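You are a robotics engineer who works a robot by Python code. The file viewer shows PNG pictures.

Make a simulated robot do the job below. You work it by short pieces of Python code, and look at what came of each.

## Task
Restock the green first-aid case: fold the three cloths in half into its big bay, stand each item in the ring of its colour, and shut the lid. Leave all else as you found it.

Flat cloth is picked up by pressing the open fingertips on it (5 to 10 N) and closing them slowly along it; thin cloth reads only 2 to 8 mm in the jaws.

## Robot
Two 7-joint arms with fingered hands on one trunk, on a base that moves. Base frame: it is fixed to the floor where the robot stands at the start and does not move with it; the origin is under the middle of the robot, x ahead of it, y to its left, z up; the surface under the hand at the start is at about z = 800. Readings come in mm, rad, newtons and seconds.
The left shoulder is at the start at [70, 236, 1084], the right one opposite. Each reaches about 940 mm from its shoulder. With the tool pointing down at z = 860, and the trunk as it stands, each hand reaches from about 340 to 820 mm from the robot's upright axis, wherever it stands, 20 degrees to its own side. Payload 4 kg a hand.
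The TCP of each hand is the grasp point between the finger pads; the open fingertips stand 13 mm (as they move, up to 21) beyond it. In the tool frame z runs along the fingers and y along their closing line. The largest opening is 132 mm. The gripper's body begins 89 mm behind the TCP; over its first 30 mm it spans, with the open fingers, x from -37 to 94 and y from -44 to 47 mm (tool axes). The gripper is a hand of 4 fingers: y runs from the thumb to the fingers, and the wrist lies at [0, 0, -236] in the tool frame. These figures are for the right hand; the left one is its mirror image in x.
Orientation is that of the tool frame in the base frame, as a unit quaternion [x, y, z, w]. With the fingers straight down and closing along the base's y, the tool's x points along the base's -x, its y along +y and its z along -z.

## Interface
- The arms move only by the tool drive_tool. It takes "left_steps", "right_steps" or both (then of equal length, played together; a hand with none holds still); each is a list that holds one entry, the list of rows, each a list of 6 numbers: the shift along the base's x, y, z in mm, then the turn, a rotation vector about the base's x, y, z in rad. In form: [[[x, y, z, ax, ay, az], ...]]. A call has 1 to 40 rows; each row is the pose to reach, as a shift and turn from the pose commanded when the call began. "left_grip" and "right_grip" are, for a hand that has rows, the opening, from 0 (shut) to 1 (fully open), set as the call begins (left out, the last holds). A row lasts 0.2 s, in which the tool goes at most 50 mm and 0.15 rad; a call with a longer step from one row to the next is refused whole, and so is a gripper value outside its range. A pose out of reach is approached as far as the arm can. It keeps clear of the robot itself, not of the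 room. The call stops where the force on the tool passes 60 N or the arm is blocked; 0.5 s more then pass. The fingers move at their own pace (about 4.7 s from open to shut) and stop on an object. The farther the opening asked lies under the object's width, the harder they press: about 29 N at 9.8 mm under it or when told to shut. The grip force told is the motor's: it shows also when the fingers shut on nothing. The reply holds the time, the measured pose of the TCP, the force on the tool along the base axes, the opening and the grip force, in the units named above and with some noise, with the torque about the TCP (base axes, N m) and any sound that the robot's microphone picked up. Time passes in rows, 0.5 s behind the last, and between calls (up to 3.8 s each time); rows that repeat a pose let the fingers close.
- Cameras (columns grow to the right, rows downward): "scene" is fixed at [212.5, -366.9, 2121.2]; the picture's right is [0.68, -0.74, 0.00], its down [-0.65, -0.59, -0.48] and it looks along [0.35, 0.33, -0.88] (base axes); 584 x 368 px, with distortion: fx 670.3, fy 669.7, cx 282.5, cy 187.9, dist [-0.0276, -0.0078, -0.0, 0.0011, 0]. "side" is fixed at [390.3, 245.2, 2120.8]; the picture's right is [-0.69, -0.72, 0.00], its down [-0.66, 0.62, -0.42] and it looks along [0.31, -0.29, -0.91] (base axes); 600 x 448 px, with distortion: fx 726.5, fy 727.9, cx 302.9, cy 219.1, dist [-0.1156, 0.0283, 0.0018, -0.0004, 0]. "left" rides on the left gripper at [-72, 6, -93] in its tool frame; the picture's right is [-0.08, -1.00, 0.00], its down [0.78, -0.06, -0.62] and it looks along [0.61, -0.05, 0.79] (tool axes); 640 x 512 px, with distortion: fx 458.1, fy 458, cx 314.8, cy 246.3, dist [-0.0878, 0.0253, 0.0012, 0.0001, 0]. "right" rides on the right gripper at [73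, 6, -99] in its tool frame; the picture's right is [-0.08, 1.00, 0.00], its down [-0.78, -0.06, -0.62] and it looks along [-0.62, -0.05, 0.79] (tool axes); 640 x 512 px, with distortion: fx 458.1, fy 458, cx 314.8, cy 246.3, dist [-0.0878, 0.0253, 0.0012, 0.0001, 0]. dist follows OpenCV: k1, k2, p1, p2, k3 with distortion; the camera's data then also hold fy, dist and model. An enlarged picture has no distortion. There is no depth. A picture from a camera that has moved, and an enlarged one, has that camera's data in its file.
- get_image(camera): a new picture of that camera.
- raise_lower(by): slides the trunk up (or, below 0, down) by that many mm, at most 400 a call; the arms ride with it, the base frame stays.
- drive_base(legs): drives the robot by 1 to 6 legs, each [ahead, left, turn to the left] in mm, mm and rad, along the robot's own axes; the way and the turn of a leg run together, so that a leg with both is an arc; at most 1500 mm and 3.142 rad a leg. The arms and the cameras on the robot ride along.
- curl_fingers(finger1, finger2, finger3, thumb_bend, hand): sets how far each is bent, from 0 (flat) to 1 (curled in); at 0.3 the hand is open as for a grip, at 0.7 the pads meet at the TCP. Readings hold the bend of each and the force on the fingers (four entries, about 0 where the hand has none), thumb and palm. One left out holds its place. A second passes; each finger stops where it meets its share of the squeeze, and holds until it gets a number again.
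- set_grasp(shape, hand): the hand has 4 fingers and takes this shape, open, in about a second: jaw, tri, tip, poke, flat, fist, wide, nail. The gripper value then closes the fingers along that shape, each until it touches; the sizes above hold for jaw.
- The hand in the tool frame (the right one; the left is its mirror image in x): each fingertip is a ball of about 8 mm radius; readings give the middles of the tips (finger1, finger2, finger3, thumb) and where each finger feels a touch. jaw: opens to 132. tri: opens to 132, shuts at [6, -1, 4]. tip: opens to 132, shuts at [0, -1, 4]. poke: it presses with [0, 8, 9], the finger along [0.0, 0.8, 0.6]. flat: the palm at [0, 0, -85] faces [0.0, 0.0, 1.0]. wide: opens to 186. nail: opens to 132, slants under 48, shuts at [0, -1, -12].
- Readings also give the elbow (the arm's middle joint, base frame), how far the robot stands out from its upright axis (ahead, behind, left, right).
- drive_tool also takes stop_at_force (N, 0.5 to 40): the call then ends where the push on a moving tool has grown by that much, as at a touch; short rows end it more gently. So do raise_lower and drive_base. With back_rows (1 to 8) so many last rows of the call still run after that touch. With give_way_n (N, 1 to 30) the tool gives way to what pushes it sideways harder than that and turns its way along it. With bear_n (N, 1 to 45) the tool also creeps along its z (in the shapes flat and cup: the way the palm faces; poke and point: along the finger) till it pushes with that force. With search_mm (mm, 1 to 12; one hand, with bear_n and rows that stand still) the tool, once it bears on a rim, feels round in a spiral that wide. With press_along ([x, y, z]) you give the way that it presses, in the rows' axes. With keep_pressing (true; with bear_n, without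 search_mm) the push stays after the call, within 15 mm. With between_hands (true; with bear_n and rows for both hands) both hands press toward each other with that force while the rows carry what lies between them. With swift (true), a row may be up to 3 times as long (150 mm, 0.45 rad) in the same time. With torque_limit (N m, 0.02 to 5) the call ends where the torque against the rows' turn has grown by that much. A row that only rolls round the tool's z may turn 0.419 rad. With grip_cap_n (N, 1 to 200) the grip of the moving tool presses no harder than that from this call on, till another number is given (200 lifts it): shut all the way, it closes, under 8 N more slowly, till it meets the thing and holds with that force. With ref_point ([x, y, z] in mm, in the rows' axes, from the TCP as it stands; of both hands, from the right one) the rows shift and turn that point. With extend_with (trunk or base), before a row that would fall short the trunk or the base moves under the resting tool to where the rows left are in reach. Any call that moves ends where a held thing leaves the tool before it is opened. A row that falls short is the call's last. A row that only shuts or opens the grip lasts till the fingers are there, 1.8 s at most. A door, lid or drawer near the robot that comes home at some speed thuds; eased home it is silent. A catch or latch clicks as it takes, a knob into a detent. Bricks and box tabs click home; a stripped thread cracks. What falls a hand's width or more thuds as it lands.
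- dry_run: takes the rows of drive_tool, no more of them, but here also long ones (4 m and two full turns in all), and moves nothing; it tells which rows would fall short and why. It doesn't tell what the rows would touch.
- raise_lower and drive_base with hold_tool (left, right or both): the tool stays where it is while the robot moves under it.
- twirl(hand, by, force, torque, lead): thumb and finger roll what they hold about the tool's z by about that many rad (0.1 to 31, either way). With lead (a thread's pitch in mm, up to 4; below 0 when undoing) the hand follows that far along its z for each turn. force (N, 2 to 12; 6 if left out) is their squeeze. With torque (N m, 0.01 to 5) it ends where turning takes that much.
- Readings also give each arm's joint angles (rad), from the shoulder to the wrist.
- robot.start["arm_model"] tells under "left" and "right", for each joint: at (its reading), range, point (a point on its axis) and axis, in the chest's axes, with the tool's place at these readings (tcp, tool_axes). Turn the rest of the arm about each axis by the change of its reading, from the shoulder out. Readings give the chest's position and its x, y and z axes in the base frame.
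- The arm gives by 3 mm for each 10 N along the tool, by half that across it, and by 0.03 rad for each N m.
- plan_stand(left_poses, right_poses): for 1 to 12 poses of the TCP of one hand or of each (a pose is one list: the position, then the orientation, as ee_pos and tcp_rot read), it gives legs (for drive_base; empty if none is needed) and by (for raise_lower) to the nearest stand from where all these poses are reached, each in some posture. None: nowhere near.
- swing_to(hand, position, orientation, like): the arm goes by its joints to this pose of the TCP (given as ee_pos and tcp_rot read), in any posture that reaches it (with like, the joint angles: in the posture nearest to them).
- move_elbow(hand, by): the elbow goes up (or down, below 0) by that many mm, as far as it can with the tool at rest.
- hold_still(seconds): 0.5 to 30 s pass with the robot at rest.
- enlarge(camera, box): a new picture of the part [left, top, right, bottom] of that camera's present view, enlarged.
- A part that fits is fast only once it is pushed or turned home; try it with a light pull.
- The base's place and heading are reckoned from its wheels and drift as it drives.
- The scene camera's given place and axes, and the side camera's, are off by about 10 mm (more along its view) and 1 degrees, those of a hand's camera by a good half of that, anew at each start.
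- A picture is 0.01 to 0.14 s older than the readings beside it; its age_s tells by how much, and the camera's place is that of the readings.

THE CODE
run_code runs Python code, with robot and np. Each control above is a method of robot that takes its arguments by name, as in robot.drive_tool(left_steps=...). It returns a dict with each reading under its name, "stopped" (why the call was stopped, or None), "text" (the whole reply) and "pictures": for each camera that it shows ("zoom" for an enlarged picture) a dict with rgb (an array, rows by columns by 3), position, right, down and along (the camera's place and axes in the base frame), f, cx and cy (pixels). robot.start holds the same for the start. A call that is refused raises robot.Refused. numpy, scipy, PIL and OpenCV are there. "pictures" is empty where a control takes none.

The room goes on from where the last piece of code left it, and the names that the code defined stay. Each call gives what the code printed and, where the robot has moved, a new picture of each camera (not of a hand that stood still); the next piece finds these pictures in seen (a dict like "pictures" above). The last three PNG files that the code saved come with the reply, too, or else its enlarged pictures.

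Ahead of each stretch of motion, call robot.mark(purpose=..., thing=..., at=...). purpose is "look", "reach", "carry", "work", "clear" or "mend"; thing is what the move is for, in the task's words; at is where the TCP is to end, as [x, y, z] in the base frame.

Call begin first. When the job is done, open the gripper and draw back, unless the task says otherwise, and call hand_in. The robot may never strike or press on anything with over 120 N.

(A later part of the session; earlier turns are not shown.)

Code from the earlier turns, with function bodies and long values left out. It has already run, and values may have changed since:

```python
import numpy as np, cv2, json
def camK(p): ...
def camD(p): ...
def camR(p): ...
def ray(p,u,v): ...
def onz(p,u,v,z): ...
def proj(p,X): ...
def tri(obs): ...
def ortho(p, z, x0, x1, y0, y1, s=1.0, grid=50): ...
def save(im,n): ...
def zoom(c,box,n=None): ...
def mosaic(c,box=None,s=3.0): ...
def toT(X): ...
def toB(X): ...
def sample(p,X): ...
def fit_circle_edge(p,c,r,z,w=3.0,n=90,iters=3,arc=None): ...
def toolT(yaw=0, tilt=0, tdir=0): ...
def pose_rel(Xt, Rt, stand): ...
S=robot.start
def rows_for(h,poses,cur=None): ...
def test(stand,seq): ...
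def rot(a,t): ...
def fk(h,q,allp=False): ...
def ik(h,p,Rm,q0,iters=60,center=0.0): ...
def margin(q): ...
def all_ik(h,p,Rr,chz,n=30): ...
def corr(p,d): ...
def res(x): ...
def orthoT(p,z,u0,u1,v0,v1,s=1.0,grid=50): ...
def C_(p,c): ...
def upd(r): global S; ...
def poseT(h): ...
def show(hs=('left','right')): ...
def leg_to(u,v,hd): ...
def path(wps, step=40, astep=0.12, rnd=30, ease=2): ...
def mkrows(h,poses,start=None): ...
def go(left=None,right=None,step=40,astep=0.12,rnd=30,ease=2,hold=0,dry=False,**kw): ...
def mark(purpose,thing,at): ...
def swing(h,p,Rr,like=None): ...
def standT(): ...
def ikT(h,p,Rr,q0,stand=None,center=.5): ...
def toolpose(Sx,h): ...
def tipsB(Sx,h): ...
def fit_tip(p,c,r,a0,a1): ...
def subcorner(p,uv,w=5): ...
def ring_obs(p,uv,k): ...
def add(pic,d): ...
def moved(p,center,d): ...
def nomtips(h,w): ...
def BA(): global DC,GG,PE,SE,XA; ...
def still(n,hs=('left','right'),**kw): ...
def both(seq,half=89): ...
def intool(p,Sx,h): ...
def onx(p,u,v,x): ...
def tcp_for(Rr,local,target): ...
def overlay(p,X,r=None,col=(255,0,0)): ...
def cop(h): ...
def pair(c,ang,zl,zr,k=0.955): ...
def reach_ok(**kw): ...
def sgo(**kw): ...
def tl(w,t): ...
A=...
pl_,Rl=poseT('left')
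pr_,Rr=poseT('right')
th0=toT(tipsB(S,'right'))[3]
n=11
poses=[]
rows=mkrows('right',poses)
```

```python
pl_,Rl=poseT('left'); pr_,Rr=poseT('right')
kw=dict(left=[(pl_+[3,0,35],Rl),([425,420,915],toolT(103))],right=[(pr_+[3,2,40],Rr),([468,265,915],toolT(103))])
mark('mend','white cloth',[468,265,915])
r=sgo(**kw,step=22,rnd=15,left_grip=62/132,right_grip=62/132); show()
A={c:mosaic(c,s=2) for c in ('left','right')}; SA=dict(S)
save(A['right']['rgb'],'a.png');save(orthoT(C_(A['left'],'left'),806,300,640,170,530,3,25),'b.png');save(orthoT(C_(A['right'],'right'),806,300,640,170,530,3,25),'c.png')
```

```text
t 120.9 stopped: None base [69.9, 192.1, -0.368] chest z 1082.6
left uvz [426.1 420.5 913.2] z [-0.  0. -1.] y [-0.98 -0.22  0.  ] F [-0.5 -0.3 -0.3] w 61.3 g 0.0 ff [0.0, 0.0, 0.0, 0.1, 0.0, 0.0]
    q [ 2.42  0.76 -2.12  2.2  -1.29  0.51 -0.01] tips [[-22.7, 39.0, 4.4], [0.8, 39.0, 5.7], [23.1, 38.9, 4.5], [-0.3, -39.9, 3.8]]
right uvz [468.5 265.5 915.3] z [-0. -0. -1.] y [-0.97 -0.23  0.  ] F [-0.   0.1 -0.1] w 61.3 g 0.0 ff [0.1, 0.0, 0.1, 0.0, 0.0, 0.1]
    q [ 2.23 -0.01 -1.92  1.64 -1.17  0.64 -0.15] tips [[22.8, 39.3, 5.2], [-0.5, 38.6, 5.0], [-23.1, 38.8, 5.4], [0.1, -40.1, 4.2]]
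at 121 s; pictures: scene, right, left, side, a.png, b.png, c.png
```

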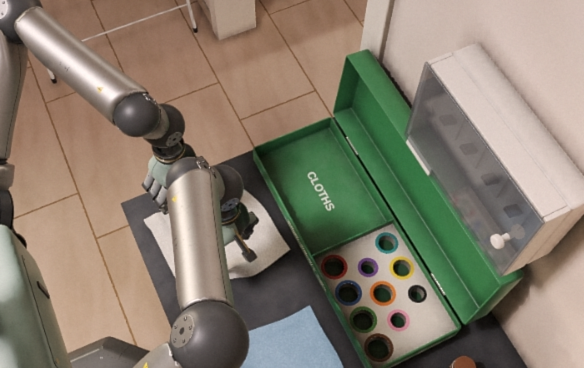

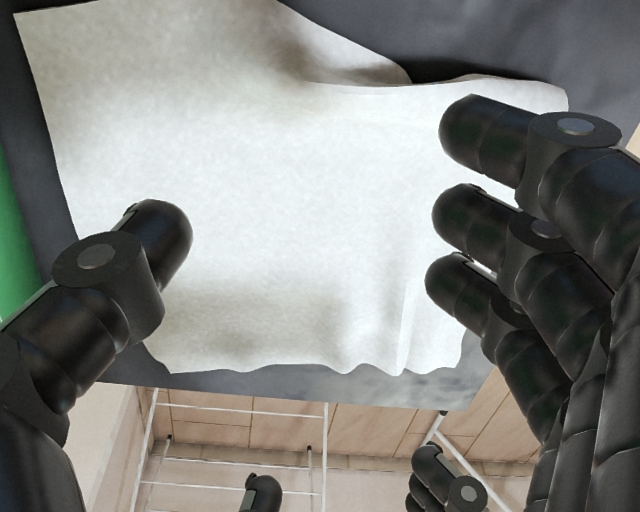

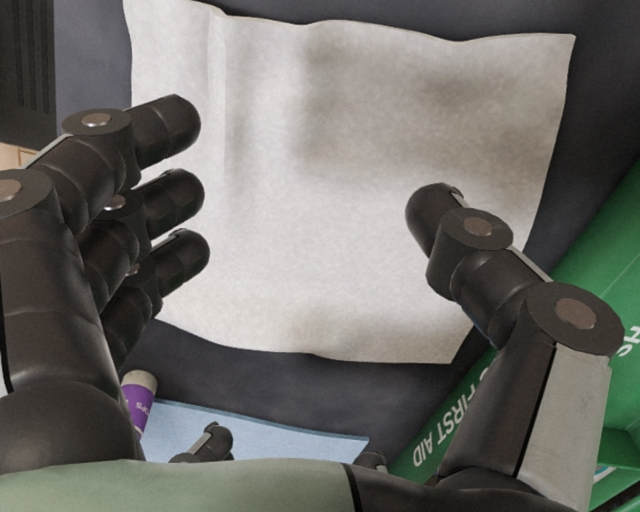

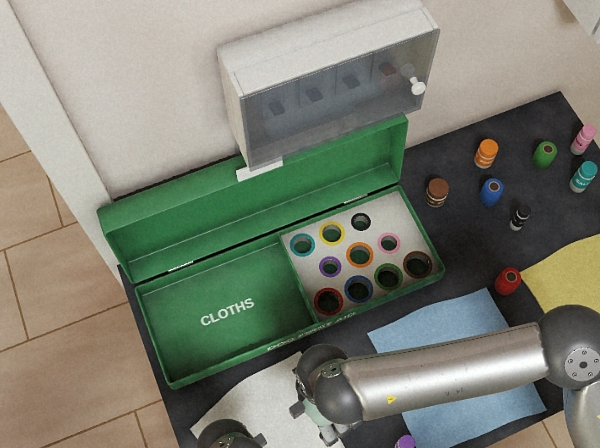

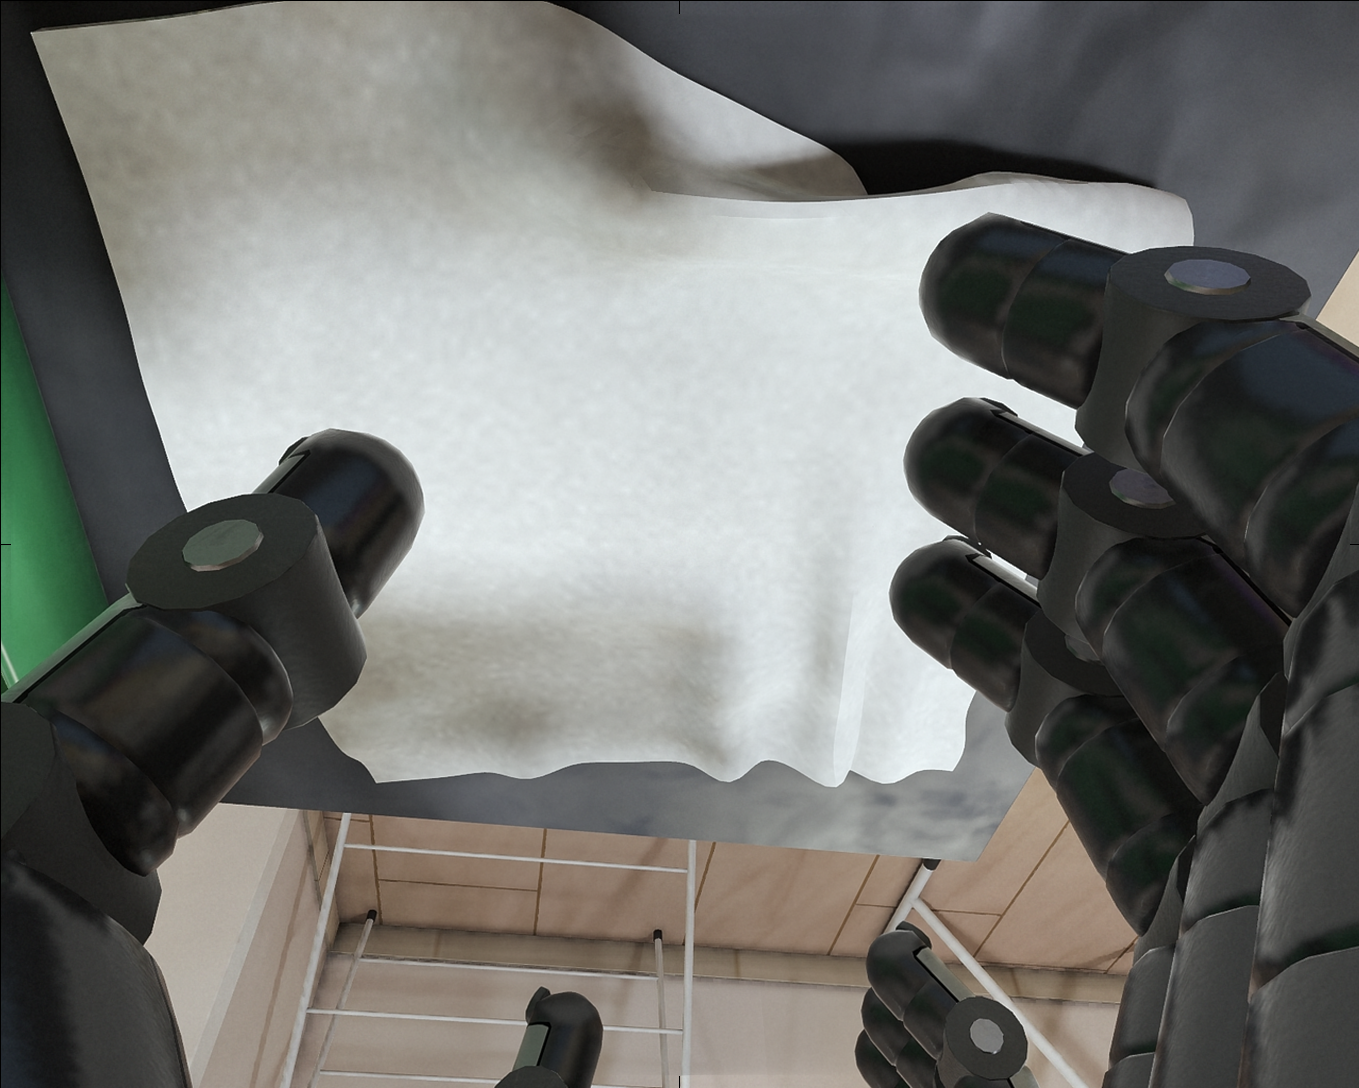

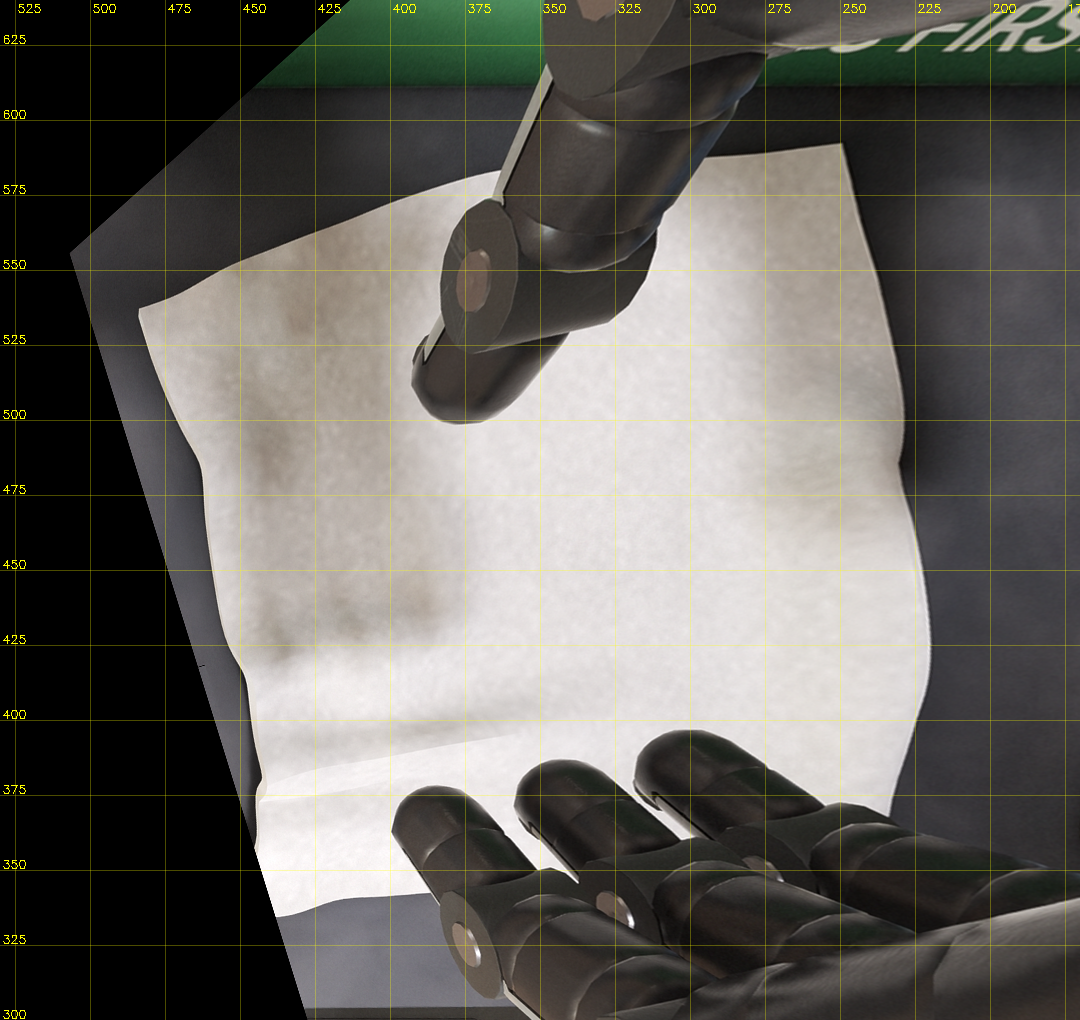

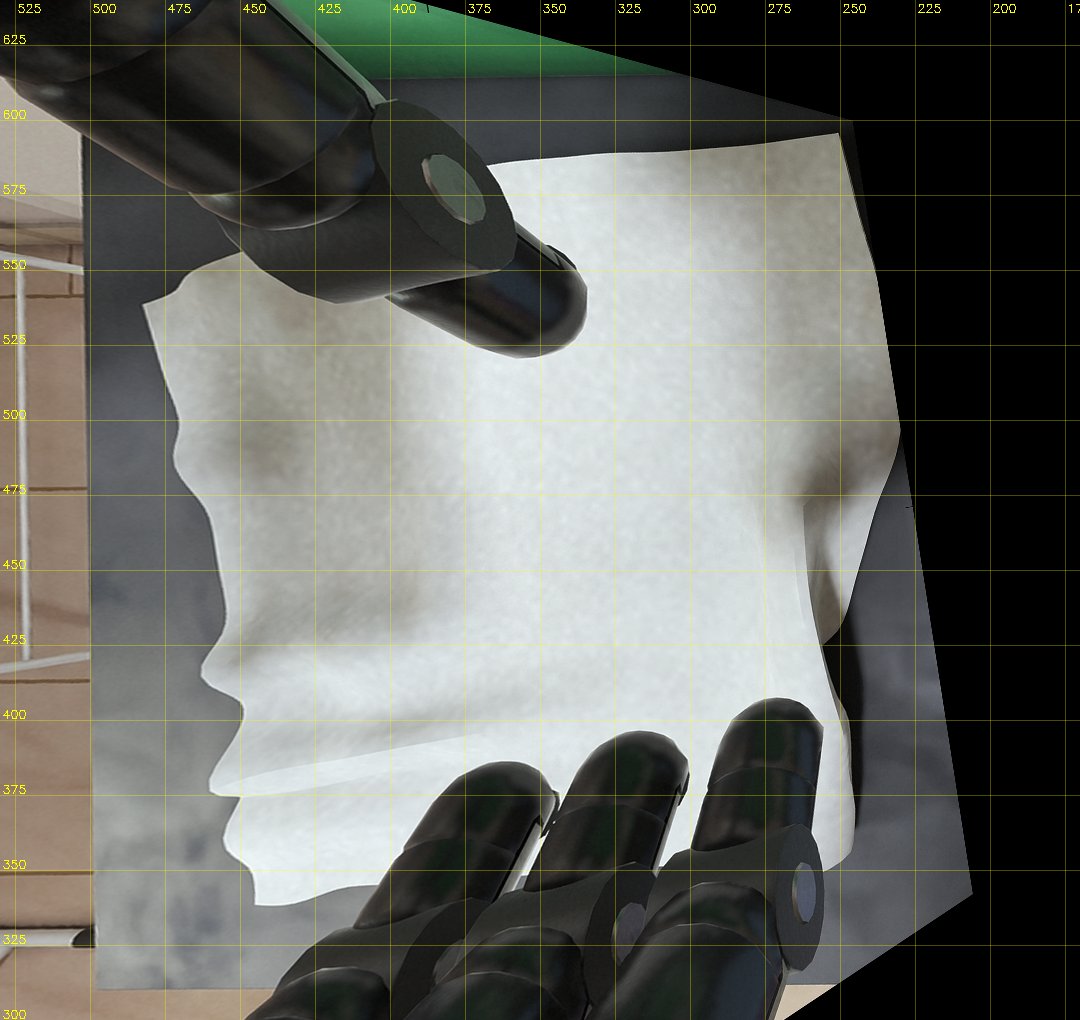

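```python
Rg=toolT(103.5)
gl=np.array([434.5,427]); gr=np.array([468.5,281])
def pinch_mid(gl,gr,Rl,Rr,zc=822,w=62,inward=4,press=7,cap=18):
    sgo(left=[([*gl,zc+30],Rl),([*gl,zc],Rl)],right=[([*gr,zc+30],Rr),([*gr,zc],Rr)],step=22,rnd=15,left_grip=w/132,right_grip=w/132)
    still(4,bear_n=press); show(); print(cop('left'),cop('right'))
def close_mid(inward=4,press=7,cap=18,n=12):
    a,_=poseT('left'); b,_=poseT('right'); d=(b-a)*[1,1,0]; d/=np.linalg.norm(d)
    rows=lambda sg:[[[float(x) for x in np.r_[toB(sg*d*inward*min(1,max(0,(i-3)/(n-5)))),0,0,0]] for i in range(n)]]
    r=upd(robot.drive_tool(left_steps=rows(1),right_steps=rows(-1),left_grip=0,right_grip=0,bear_n=press,grip_cap_n=cap)); print(r['stopped']); show()
mark('reach','white cloth',[*gr,818])
pinch_mid(gl,gr,Rg,Rg)
mark('work','white cloth',[*gr,818])
close_mid()
```

```text
t 124.0 stopped: None base [69.9, 192.1, -0.368] chest z 1083.4
left uvz [434.7 426.9 817.4] z [-0.   -0.01 -1.  ] y [-0.97 -0.23  0.  ] F [-0.2  0.2  6.6] w 61.9 g 0.1 ff [0.1, 0.1, 0.0, 0.0, 0.0, 0.1]
    q [ 2.21  0.77 -2.21  2.2  -1.17  0.26  0.  ] tips [[-22.7, 39.0, 4.4], [0.8, 39.0, 5.7], [23.1, 38.9, 4.5], [-0.3, -40.4, 4.6]]
right uvz [469.  281.  819.4] z [ 0.01 -0.   -1.  ] y [-0.97 -0.23 -0.01] F [-0.1  0.2  5. ] w 61.8 g 0.0 ff [0.0, 0.1, 0.1, 0.1, 0.1, 0.1]
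    q [ 2.05 -0.07 -1.99  1.63 -1.09  0.45 -0.1 ] tips [[23.0, 39.1, 6.2], [0.5, 40.0, 6.0], [-23.1, 38.8, 5.4], [0.1, -40.1, 4.2]]
[-18.5    2.13] [-32.   -28.05]
None
t 130.2 stopped: None base [69.9, 192.1, -0.368] chest z 1083.4
left uvz [434.6 423.5 817. ] z [ 0. -0. -1.] y [-0.97 -0.24 -0.  ] F [-2.8  2.9  5.8] w 6.3 g 17.9 ff [0.0, 0.0, 0.0, 0.1, 0.1, 0.1]
    q [ 2.2   0.76 -2.21  2.2  -1.17  0.26  0.02] tips [[-23.1, 16.1, 3.9], [-0.5, 25.4, 4.0], [23.3, 9.9, 4.3], [0.3, 0.4, 1.4]]
right uvz [467.7 283.2 816.2] z [ 0.01 -0.01 -1.  ] y [-0.97 -0.23 -0.  ] F [-1.  -4.   7.1] w 3.8 g 17.3 ff [0.0, 0.0, 0.1, 0.1, 0.0, 0.0]
    q [ 2.04 -0.08 -1.99  1.62 -1.09  0.44 -0.09] tips [[22.8, 25.9, 2.9], [0.0, 18.0, 5.4], [-22.3, -2.9, 2.7], [-0.6, 0.2, 0.8]]
at 130 s; pictures: scene, right, left, side
```

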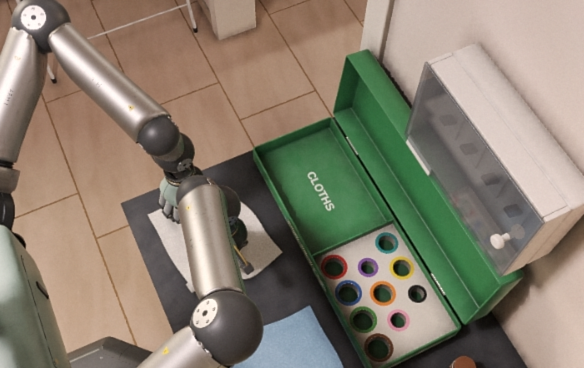

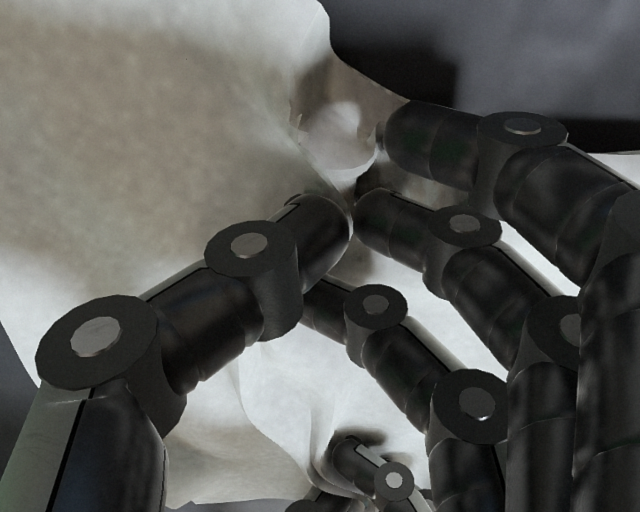

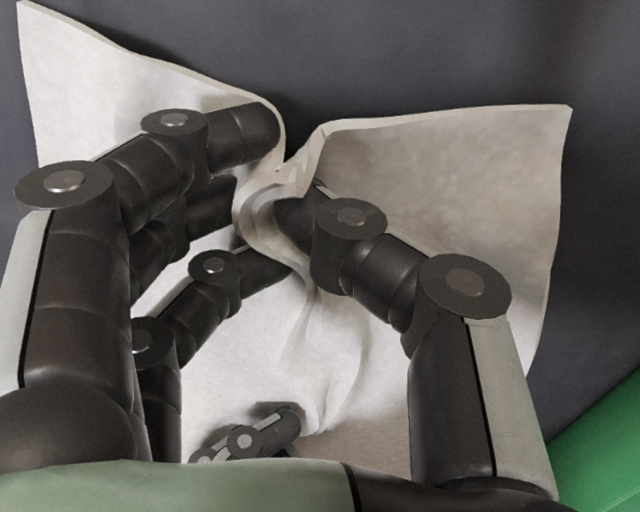

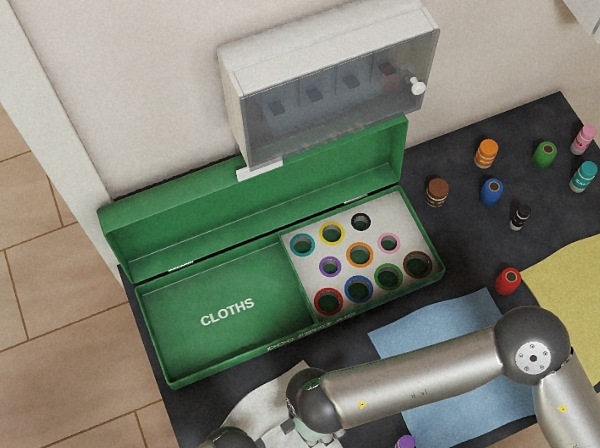

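```python
pr_,Rr=poseT('right')
mark('mend','white cloth',pr_+[0,-6,45])
r=go(right=[(pr_+[0,0,8],Rr),(pr_+[0,-6,48],Rr)],step=6,rnd=3,right_grip=62/132,hold=1); show()
A={c:mosaic(c,s=2) for c in ('left','right')}; SA=dict(S)
save(A['right']['rgb'],'a.png');save(A['left']['rgb'],'b.png');save(orthoT(C_(A['right'],'right'),806,300,640,170,530,3,25),'c.png')
```

```text
t 132.7 stopped: None base [69.8, 192.1, -0.368] chest z 1083.4
left uvz [434.7 423.5 817. ] z [ 0. -0. -1.] y [-0.97 -0.24 -0.  ] F [-3.   2.5  5.8] w 6.3 g 17.9 ff [0.0, 0.0, 0.0, 0.0, 0.0, 0.0]
    q [ 2.2   0.76 -2.21  2.2  -1.17  0.26  0.02] tips [[-23.1, 16.1, 3.9], [-0.5, 25.4, 4.0], [23.3, 9.9, 4.3], [0.3, 0.4, 1.4]]
right uvz [467.9 278.7 861.7] z [ 0.01  0.   -1.  ] y [-0.97 -0.23 -0.01] F [-0.   0.1  0. ] w 62.4 g 0.1 ff [0.0, 0.1, 0.1, 0.1, 0.0, 0.1]
    q [ 2.12 -0.04 -1.94  1.64 -1.14  0.51 -0.11] tips [[22.2, 38.9, 5.3], [-0.1, 40.3, 4.7], [-22.7, 38.6, 4.7], [-0.1, -41.5, 3.3]]
at 133 s; pictures: scene, right, side, a.png, b.png, c.png
```

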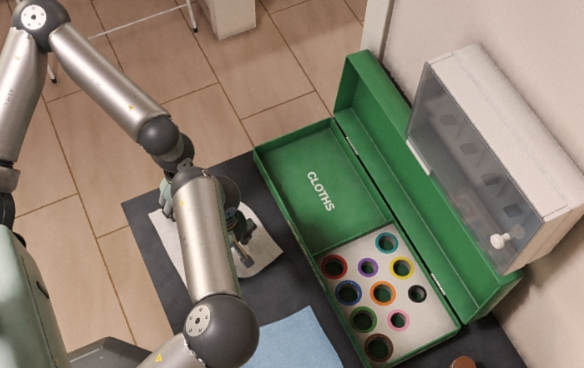

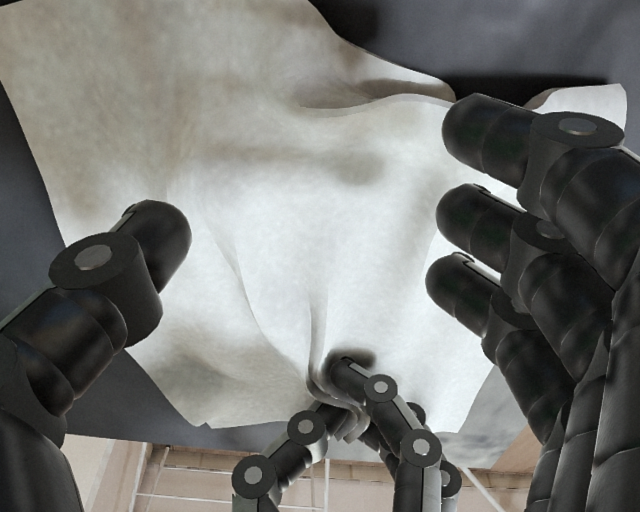

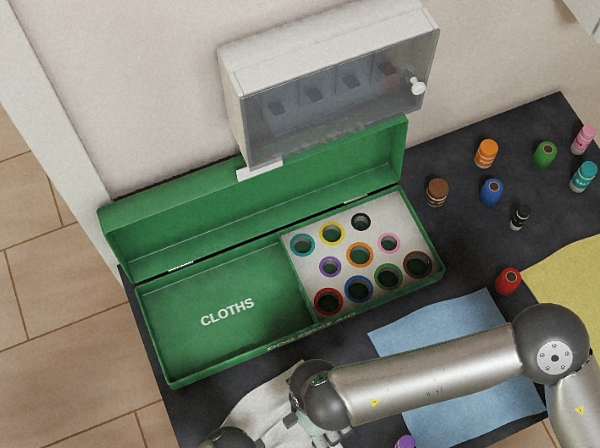

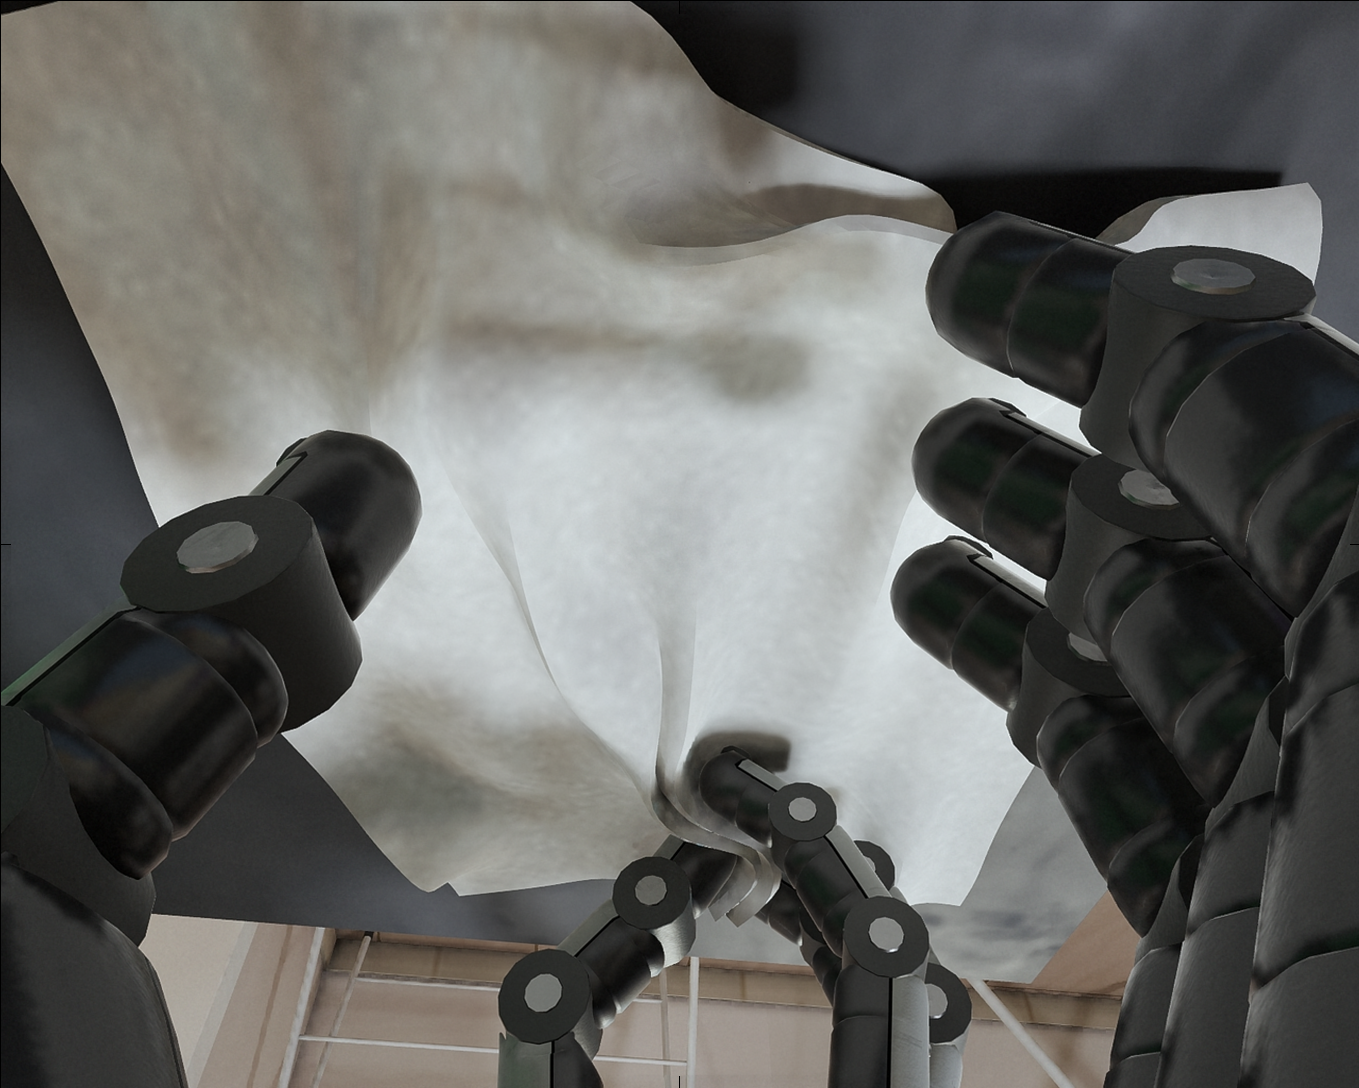

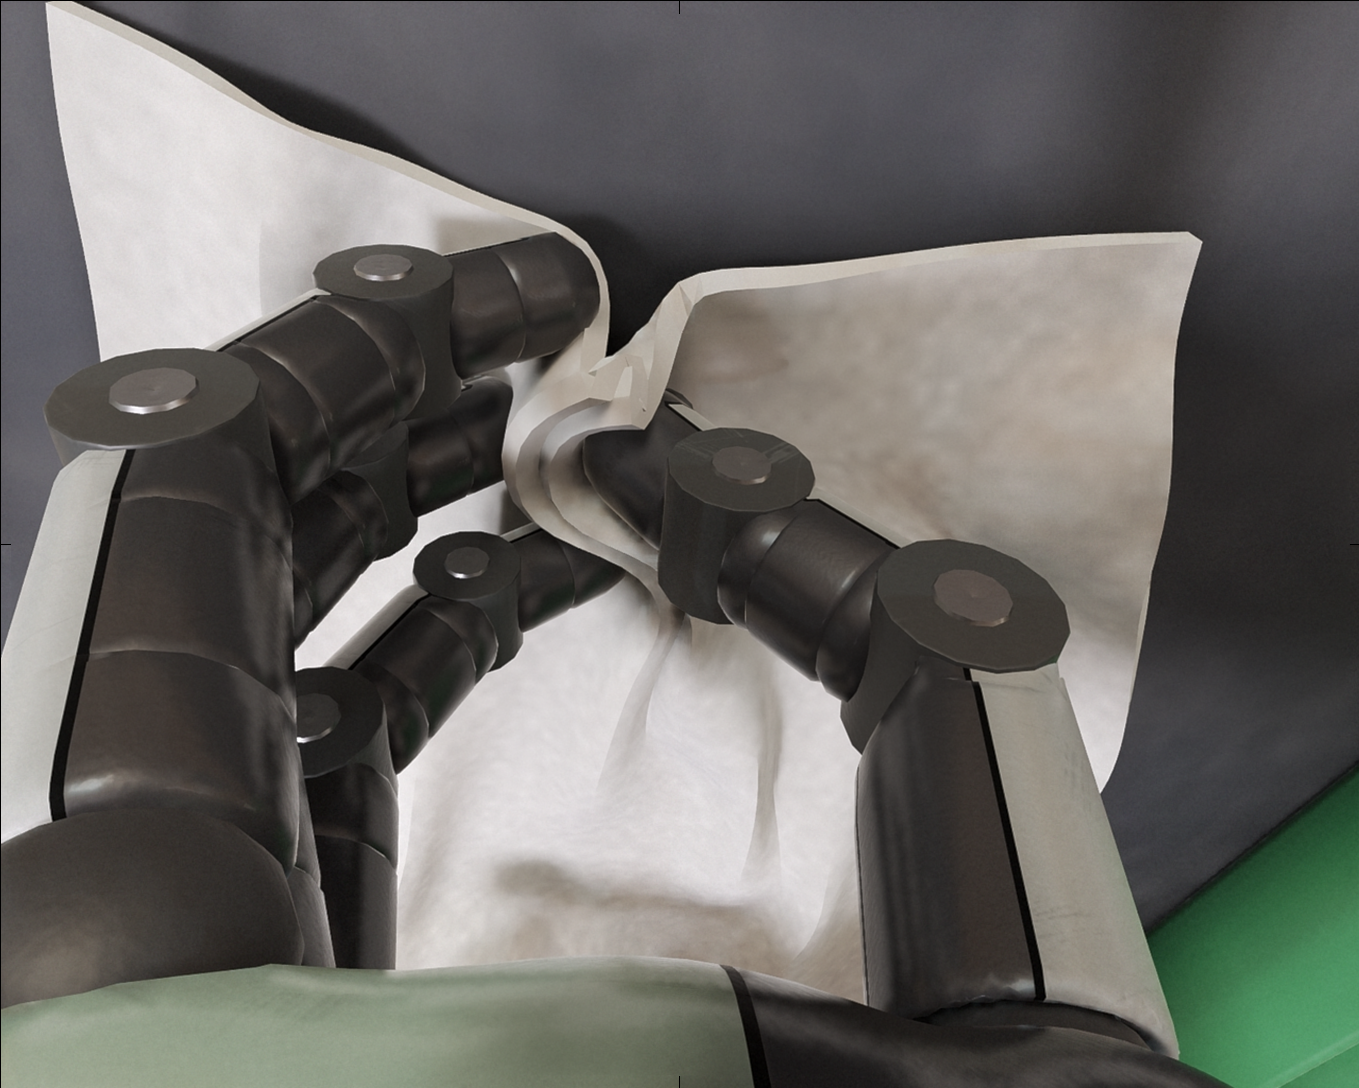

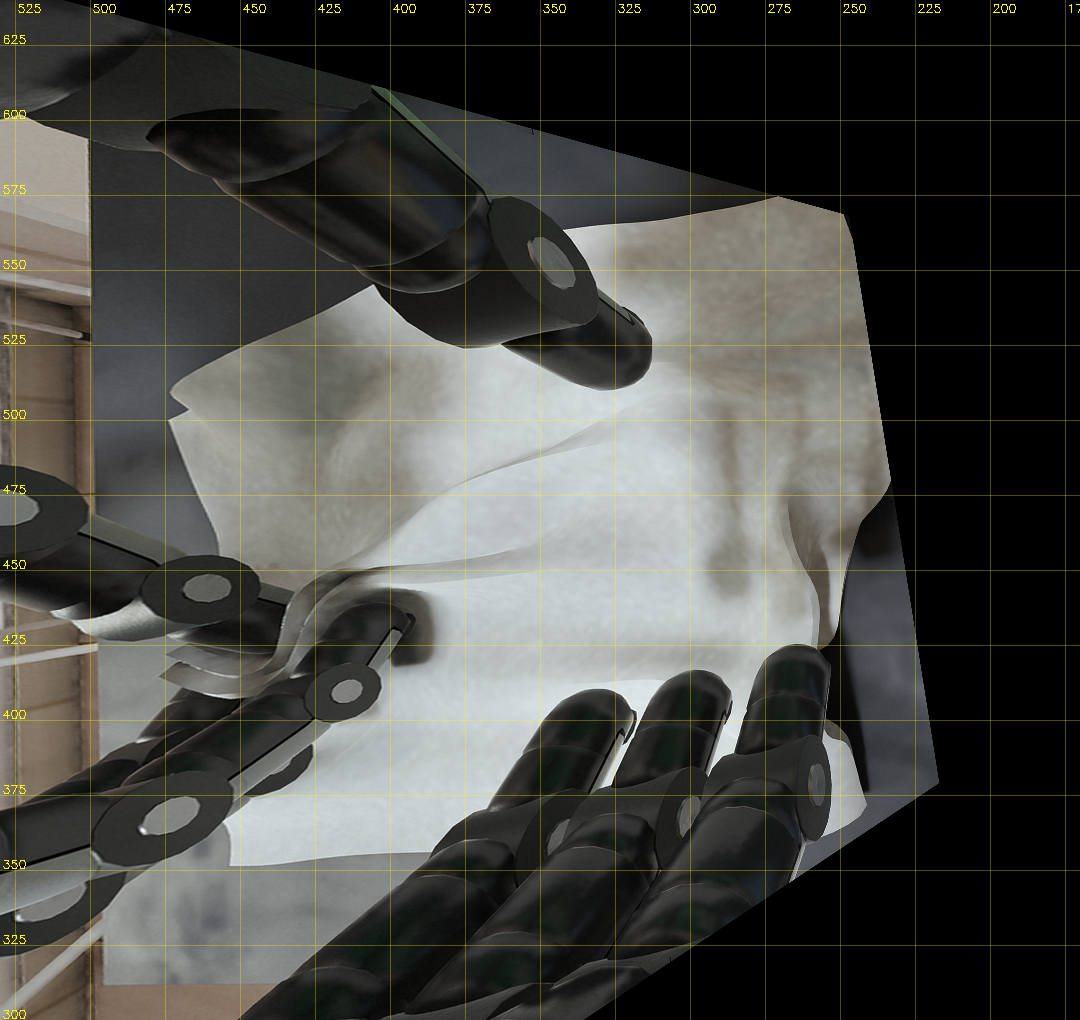

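```python
mark('mend','white cloth',[467,284,818])
r=upd(robot.curl_fingers(finger1=0.1,hand='right')); print(S['right_bend'],S['right_fingertips'])
r=go(right=[([467,285,822],Rg)],step=15)
r=still(4,hs=('right',),bear_n=7); show(['right']); print(cop('right'),S['right_bend'])
```

```text
[0.32, 0.51, 0.51, 0.51] [[23.0, 71.1, 2.2], [-0.1, 40.3, 4.7], [-22.7, 38.6, 4.7], [0.1, -40.5, 2.5]]
t 136.6 stopped: None base [69.8, 192.1, -0.368] chest z 1083.4
right uvz [466.9 285.1 817.6] z [-0.  0. -1.] y [-0.97 -0.24  0.  ] F [-0.4 -0.1  4.4] w 120.1 g 0.1 ff [0.1, 0.0, 0.0, 0.1, 0.1, 0.0]
    q [ 2.04 -0.07 -1.98  1.62 -1.1   0.45 -0.11] tips [[23.2, 93.2, -4.8], [-0.1, 40.3, 4.7], [-22.7, 38.6, 4.7], [0.1, -40.5, 2.5]]
[-19.25  -9.94] [0.12, 0.51, 0.51, 0.49]
at 137 s; pictures: scene, right, side
```

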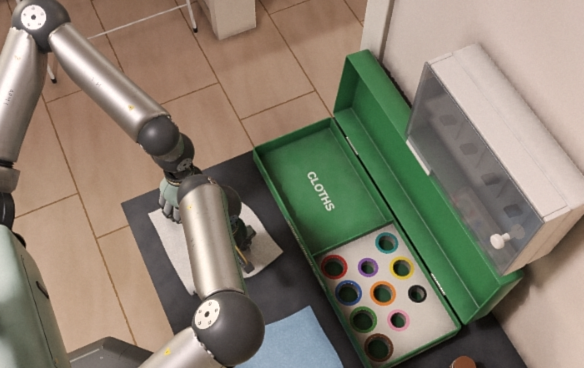

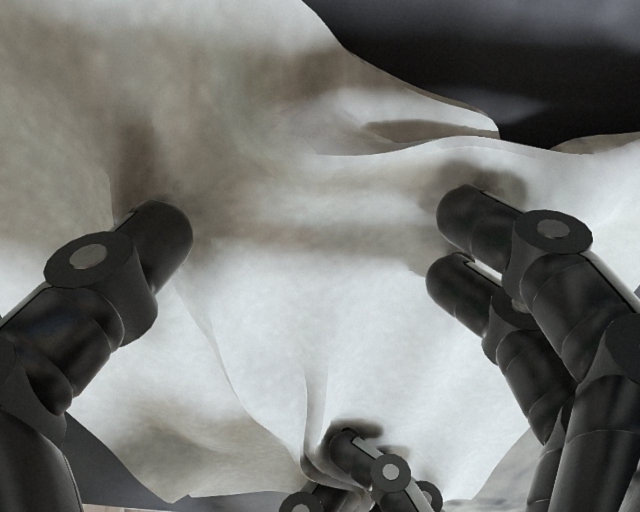

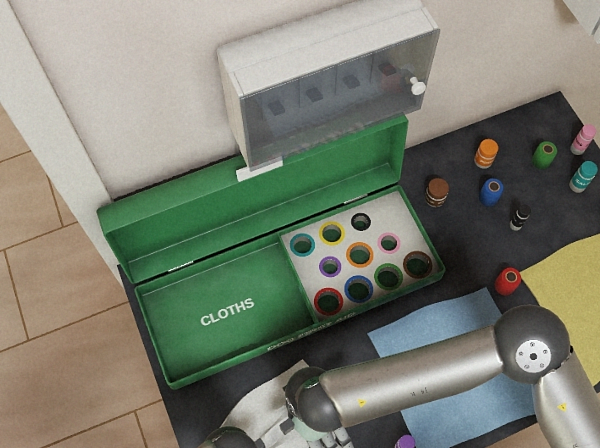

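```python
show(['left','right']) if True else None
print(S.keys())
```

```text
t 136.6 stopped: None base [69.8, 192.1, -0.368] chest z 1083.4
left uvz [434.7 423.5 816.9] z [ 0.  0. -1.] y [-0.97 -0.24 -0.  ] F [-2.9  2.6  5.9] w 6.3 g 17.7 ff [0.1, 0.0, 0.0, 0.0, 0.1, 0.0]
    q [ 2.2   0.76 -2.21  2.2  -1.17  0.26  0.02] tips [[-23.1, 16.1, 3.9], [-0.5, 25.4, 4.0], [23.3, 9.9, 4.3], [0.3, 0.4, 1.4]]
right uvz [466.9 285.1 817.6] z [-0.  0. -1.] y [-0.97 -0.24  0.  ] F [-0.4 -0.1  4.4] w 120.1 g 0.1 ff [0.1, 0.0, 0.0, 0.1, 0.1, 0.0]
    q [ 2.04 -0.07 -1.98  1.62 -1.1   0.45 -0.11] tips [[23.2, 93.2, -4.8], [-0.1, 40.3, 4.7], [-22.7, 38.6, 4.7], [0.1, -40.5, 2.5]]
dict_keys(['stopped', 'text', 'clock', 'left_ee_pos', 'left_tcp_rot', 'left_contact_force', 'left_moment', 'left_grip_width', 'left_grasp_force', 'left_shape', 'left_bend', 'left_finger forces', 'left_fingertips', 'left_joint angles', 'left_elbow', 'right_ee_pos', 'right_tcp_rot', 'right_contact_force', 'right_moment', 'right_grip_width', 'right_grasp_force', 'right_shape', 'right_bend', 'right_finger forces', 'right_fingertips', 'right_joint angles', 'right_elbow', 'trunk travel left (down, up)', 'robot x, y, heading', 'stands out', 'chest position', 'chest axes', 'pictures', 'arm_model', "left joints allow a turn about the tool's z of", "right joints allow a turn about the tool's z of", 'left_mean force', 'right_mean force', 'stopped in row 9 (right hand)', 'left_touch', 'right_touch', 'right hand out of reach, approached as far as the arm can'])
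at 137 s; pictures: none, as the robot has not moved
```

```python
from PIL import Image
a=robot.get_image(camera='right')['pictures']['right']; b=robot.get_image(camera='left')['pictures']['left']; c=robot.get_image(camera='side')['pictures']['side']
Image.fromarray(np.hstack([a['rgb'],b['rgb']])).save('h.png'); Image.fromarray(c['rgb']).resize((1200,896)).save('s.png')
```

```text
at 137 s; pictures: h.png, s.png
```

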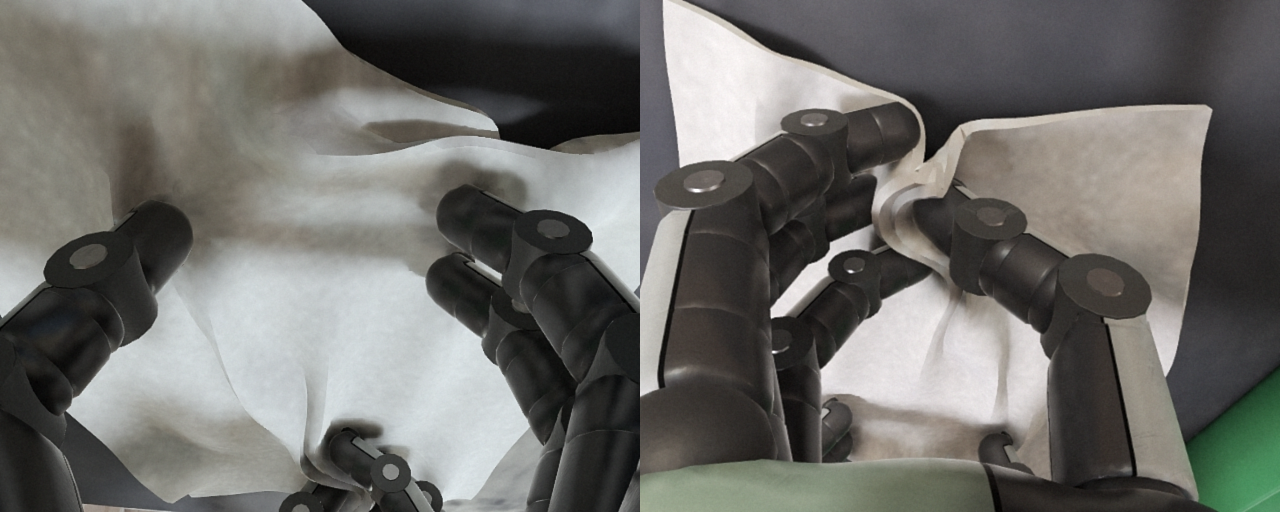

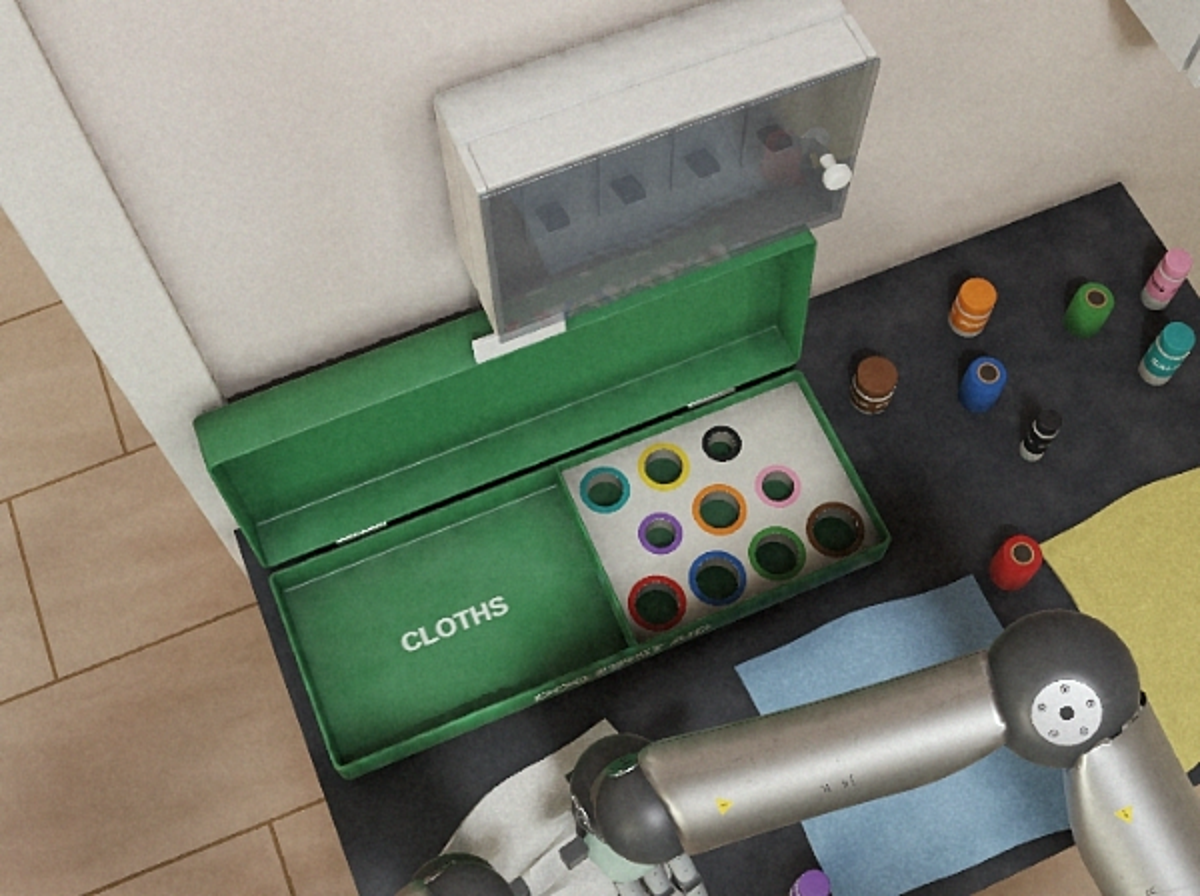

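```python
mark('mend','white cloth',poseT('right')[0])
still(3,hs=('right',),bear_n=7); show(('right',)); print(cop('right'))
r=upd(robot.curl_fingers(finger2=0.78,finger3=0.76,thumb_bend=0.78,hand='right')); print(r['text']); show()
```

```text
t 137.4 stopped: None base [69.8, 192.1, -0.368] chest z 1083.4
right uvz [467.  285.1 817.1] z [-0.  0. -1.] y [-0.97 -0.24  0.  ] F [-0.4 -0.5  6.1] w 121.6 g 0.0 ff [0.0, 0.0, 0.0, 0.0, 0.0, 0.1]
    q [ 2.03 -0.08 -1.98  1.61 -1.1   0.45 -0.11] tips [[23.1, 94.2, -5.6], [-0.1, 40.3, 4.7], [-22.7, 38.6, 4.7], [0.1, -40.5, 2.5]]
[-19.1   -6.75]
clock: 138.7
left_ee_pos: [558.8, 236.9, 816.9]
left_tcp_rot: [-0.659, 0.752, -0.001, 0.0]
left_contact_force: [-2.0, 3.5, 5.7]
left_mean force: [-1.88, 3.51, 5.98]
left_moment: [0.03, -0.04, -0.07]
left_grip_width: 6.3
left_grasp_force: 18.1
left_shape: jaw
left_bend: [0.66, 0.6, 0.69, 0.7]
left_finger forces: [0.1, 0.1, 0.0, 0.0, 0.0, 0.0]
left_fingertips: [[-23.1, 16.1, 3.9], [-0.5, 25.4, 4.0], [23.3, 9.9, 4.3], [0.3, 0.4, 1.4]]
left_joint angles: [2.203, 0.759, -2.206, 2.203, -1.173, 0.255, 0.021]
left_elbow: [517.0, 503.0, 1228.0]
right_ee_pos: [538.7, 96.1, 815.5]
right_tcp_rot: [-0.659, 0.752, 0.002, -0.001]
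right_contact_force: [-0.4, -0.2, 2.0]
right_mean force: [-0.51, 0.03, 3.84]
right_moment: [-0.01, 0.03, 0.01]
right_grip_width: 88.6
right_grasp_force: 0.2
right_shape: fingers
right_bend: [0.1, 0.66, 0.67, 0.69]
right_finger forces: [0.0, 0.1, 0.1, 0.0, 0.0, 0.0]
right_fingertips: [[23.1, 94.2, -5.6], [0.5, 17.4, 1.1], [-23.6, 14.5, 2.0], [0.3, -6.7, -0.3]]
right_joint angles: [2.032, -0.075, -1.979, 1.618, -1.101, 0.438, -0.11]
right_elbow: [364.1, -121.1, 1224.9]
trunk travel left (down, up): [-563.0, 377.0]
robot x, y, heading: [69.9, 192.1, -0.368]
stands out: [520.0, 290.0, 540.0, 300.0]
chest position: [76.0, 188.1, 1083.4]
chest axes: [[0.9311, -0.3647, -0.0026], [0.3647, 0.9311, -0.0014], [0.003, 0.0003, 1.0]]
t 138.7 stopped: None base [69.9, 192.1, -0.368] chest z 1083.4
left uvz [434.7 423.5 816.9] z [ 0. -0. -1.] y [-0.97 -0.24 -0.  ] F [-3.1  2.5  5.7] w 6.3 g 18.1 ff [0.1, 0.1, 0.0, 0.0, 0.0, 0.0]
    q [ 2.2   0.76 -2.21  2.2  -1.17  0.26  0.02] tips [[-23.1, 16.1, 3.9], [-0.5, 25.4, 4.0], [23.3, 9.9, 4.3], [0.3, 0.4, 1.4]]
right uvz [467.1 285.  815.5] z [-0.  0. -1.] y [-0.97 -0.24  0.  ] F [-0.3 -0.3  2. ] w 88.6 g 0.2 ff [0.0, 0.1, 0.1, 0.0, 0.0, 0.0]
    q [ 2.03 -0.07 -1.98  1.62 -1.1   0.44 -0.11] tips [[23.1, 94.2, -5.6], [0.5, 17.4, 1.1], [-23.6, 14.5, 2.0], [0.3, -6.7, -0.3]]
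at 139 s; pictures: scene, right, side
```

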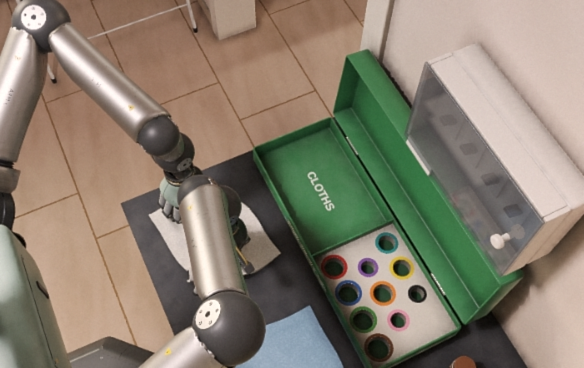

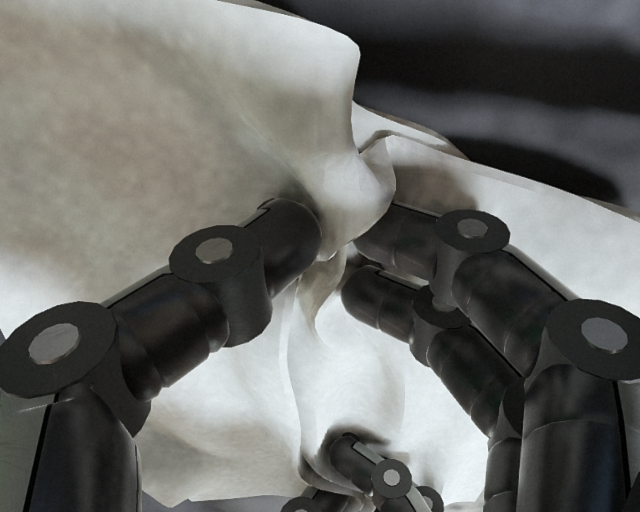

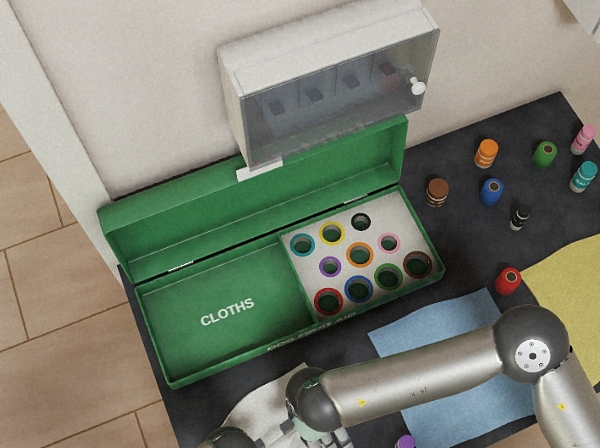

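```python
r=robot.get_image(camera='right'); print(r['text']); upd(r); show()
```

```text
taken
t 138.7 stopped: None base [69.9, 192.1, -0.368] chest z 1083.4
left uvz [434.7 423.5 816.9] z [ 0. -0. -1.] y [-0.97 -0.24 -0.  ] F [-3.1  2.5  5.7] w 6.3 g 18.1 ff [0.1, 0.1, 0.0, 0.0, 0.0, 0.0]
    q [ 2.2   0.76 -2.21  2.2  -1.17  0.26  0.02] tips [[-23.1, 16.1, 3.9], [-0.5, 25.4, 4.0], [23.3, 9.9, 4.3], [0.3, 0.4, 1.4]]
right uvz [467.1 285.  815.5] z [-0.  0. -1.] y [-0.97 -0.24  0.  ] F [-0.3 -0.3  2. ] w 88.6 g 0.2 ff [0.0, 0.1, 0.1, 0.0, 0.0, 0.0]
    q [ 2.03 -0.07 -1.98  1.62 -1.1   0.44 -0.11] tips [[23.1, 94.2, -5.6], [0.5, 17.4, 1.1], [-23.6, 14.5, 2.0], [0.3, -6.7, -0.3]]
at 139 s; pictures: none, as the robot has not moved
```

```python
r=upd(robot.hold_still(seconds=0.5)); show(); print(S['right_bend'],S.get('right_touch'))
```

```text
t 139.9 stopped: None base [69.8, 192.1, -0.368] chest z 1083.4
left uvz [434.7 423.5 816.9] z [ 0. -0. -1.] y [-0.97 -0.24 -0.  ] F [-3.   2.6  5.9] w 6.3 g 18.0 ff [0.1, 0.1, 0.0, 0.1, 0.0, 0.1]
    q [ 2.2   0.76 -2.21  2.2  -1.17  0.26  0.02] tips [[-23.1, 16.1, 3.9], [-0.5, 25.4, 4.0], [23.3, 9.9, 4.3], [0.3, 0.4, 1.4]]
right uvz [467.1 285.1 815.8] z [-0.  0. -1.] y [-0.97 -0.24  0.  ] F [-0.2 -0.2  2.6] w 87.5 g 0.3 ff [0.0, 0.0, 0.0, 0.0, 0.0, 0.0]
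    q [ 2.03 -0.07 -1.98  1.62 -1.1   0.44 -0.11] tips [[23.1, 94.2, -5.6], [-0.2, 17.5, 2.1], [-22.9, 8.0, 1.4], [0.6, -5.3, -0.1]]
[0.1, 0.65, 0.71, 0.7] [[27.8, 44.0, 14.7], None, None, None]
at 140 s; pictures: scene, side
```

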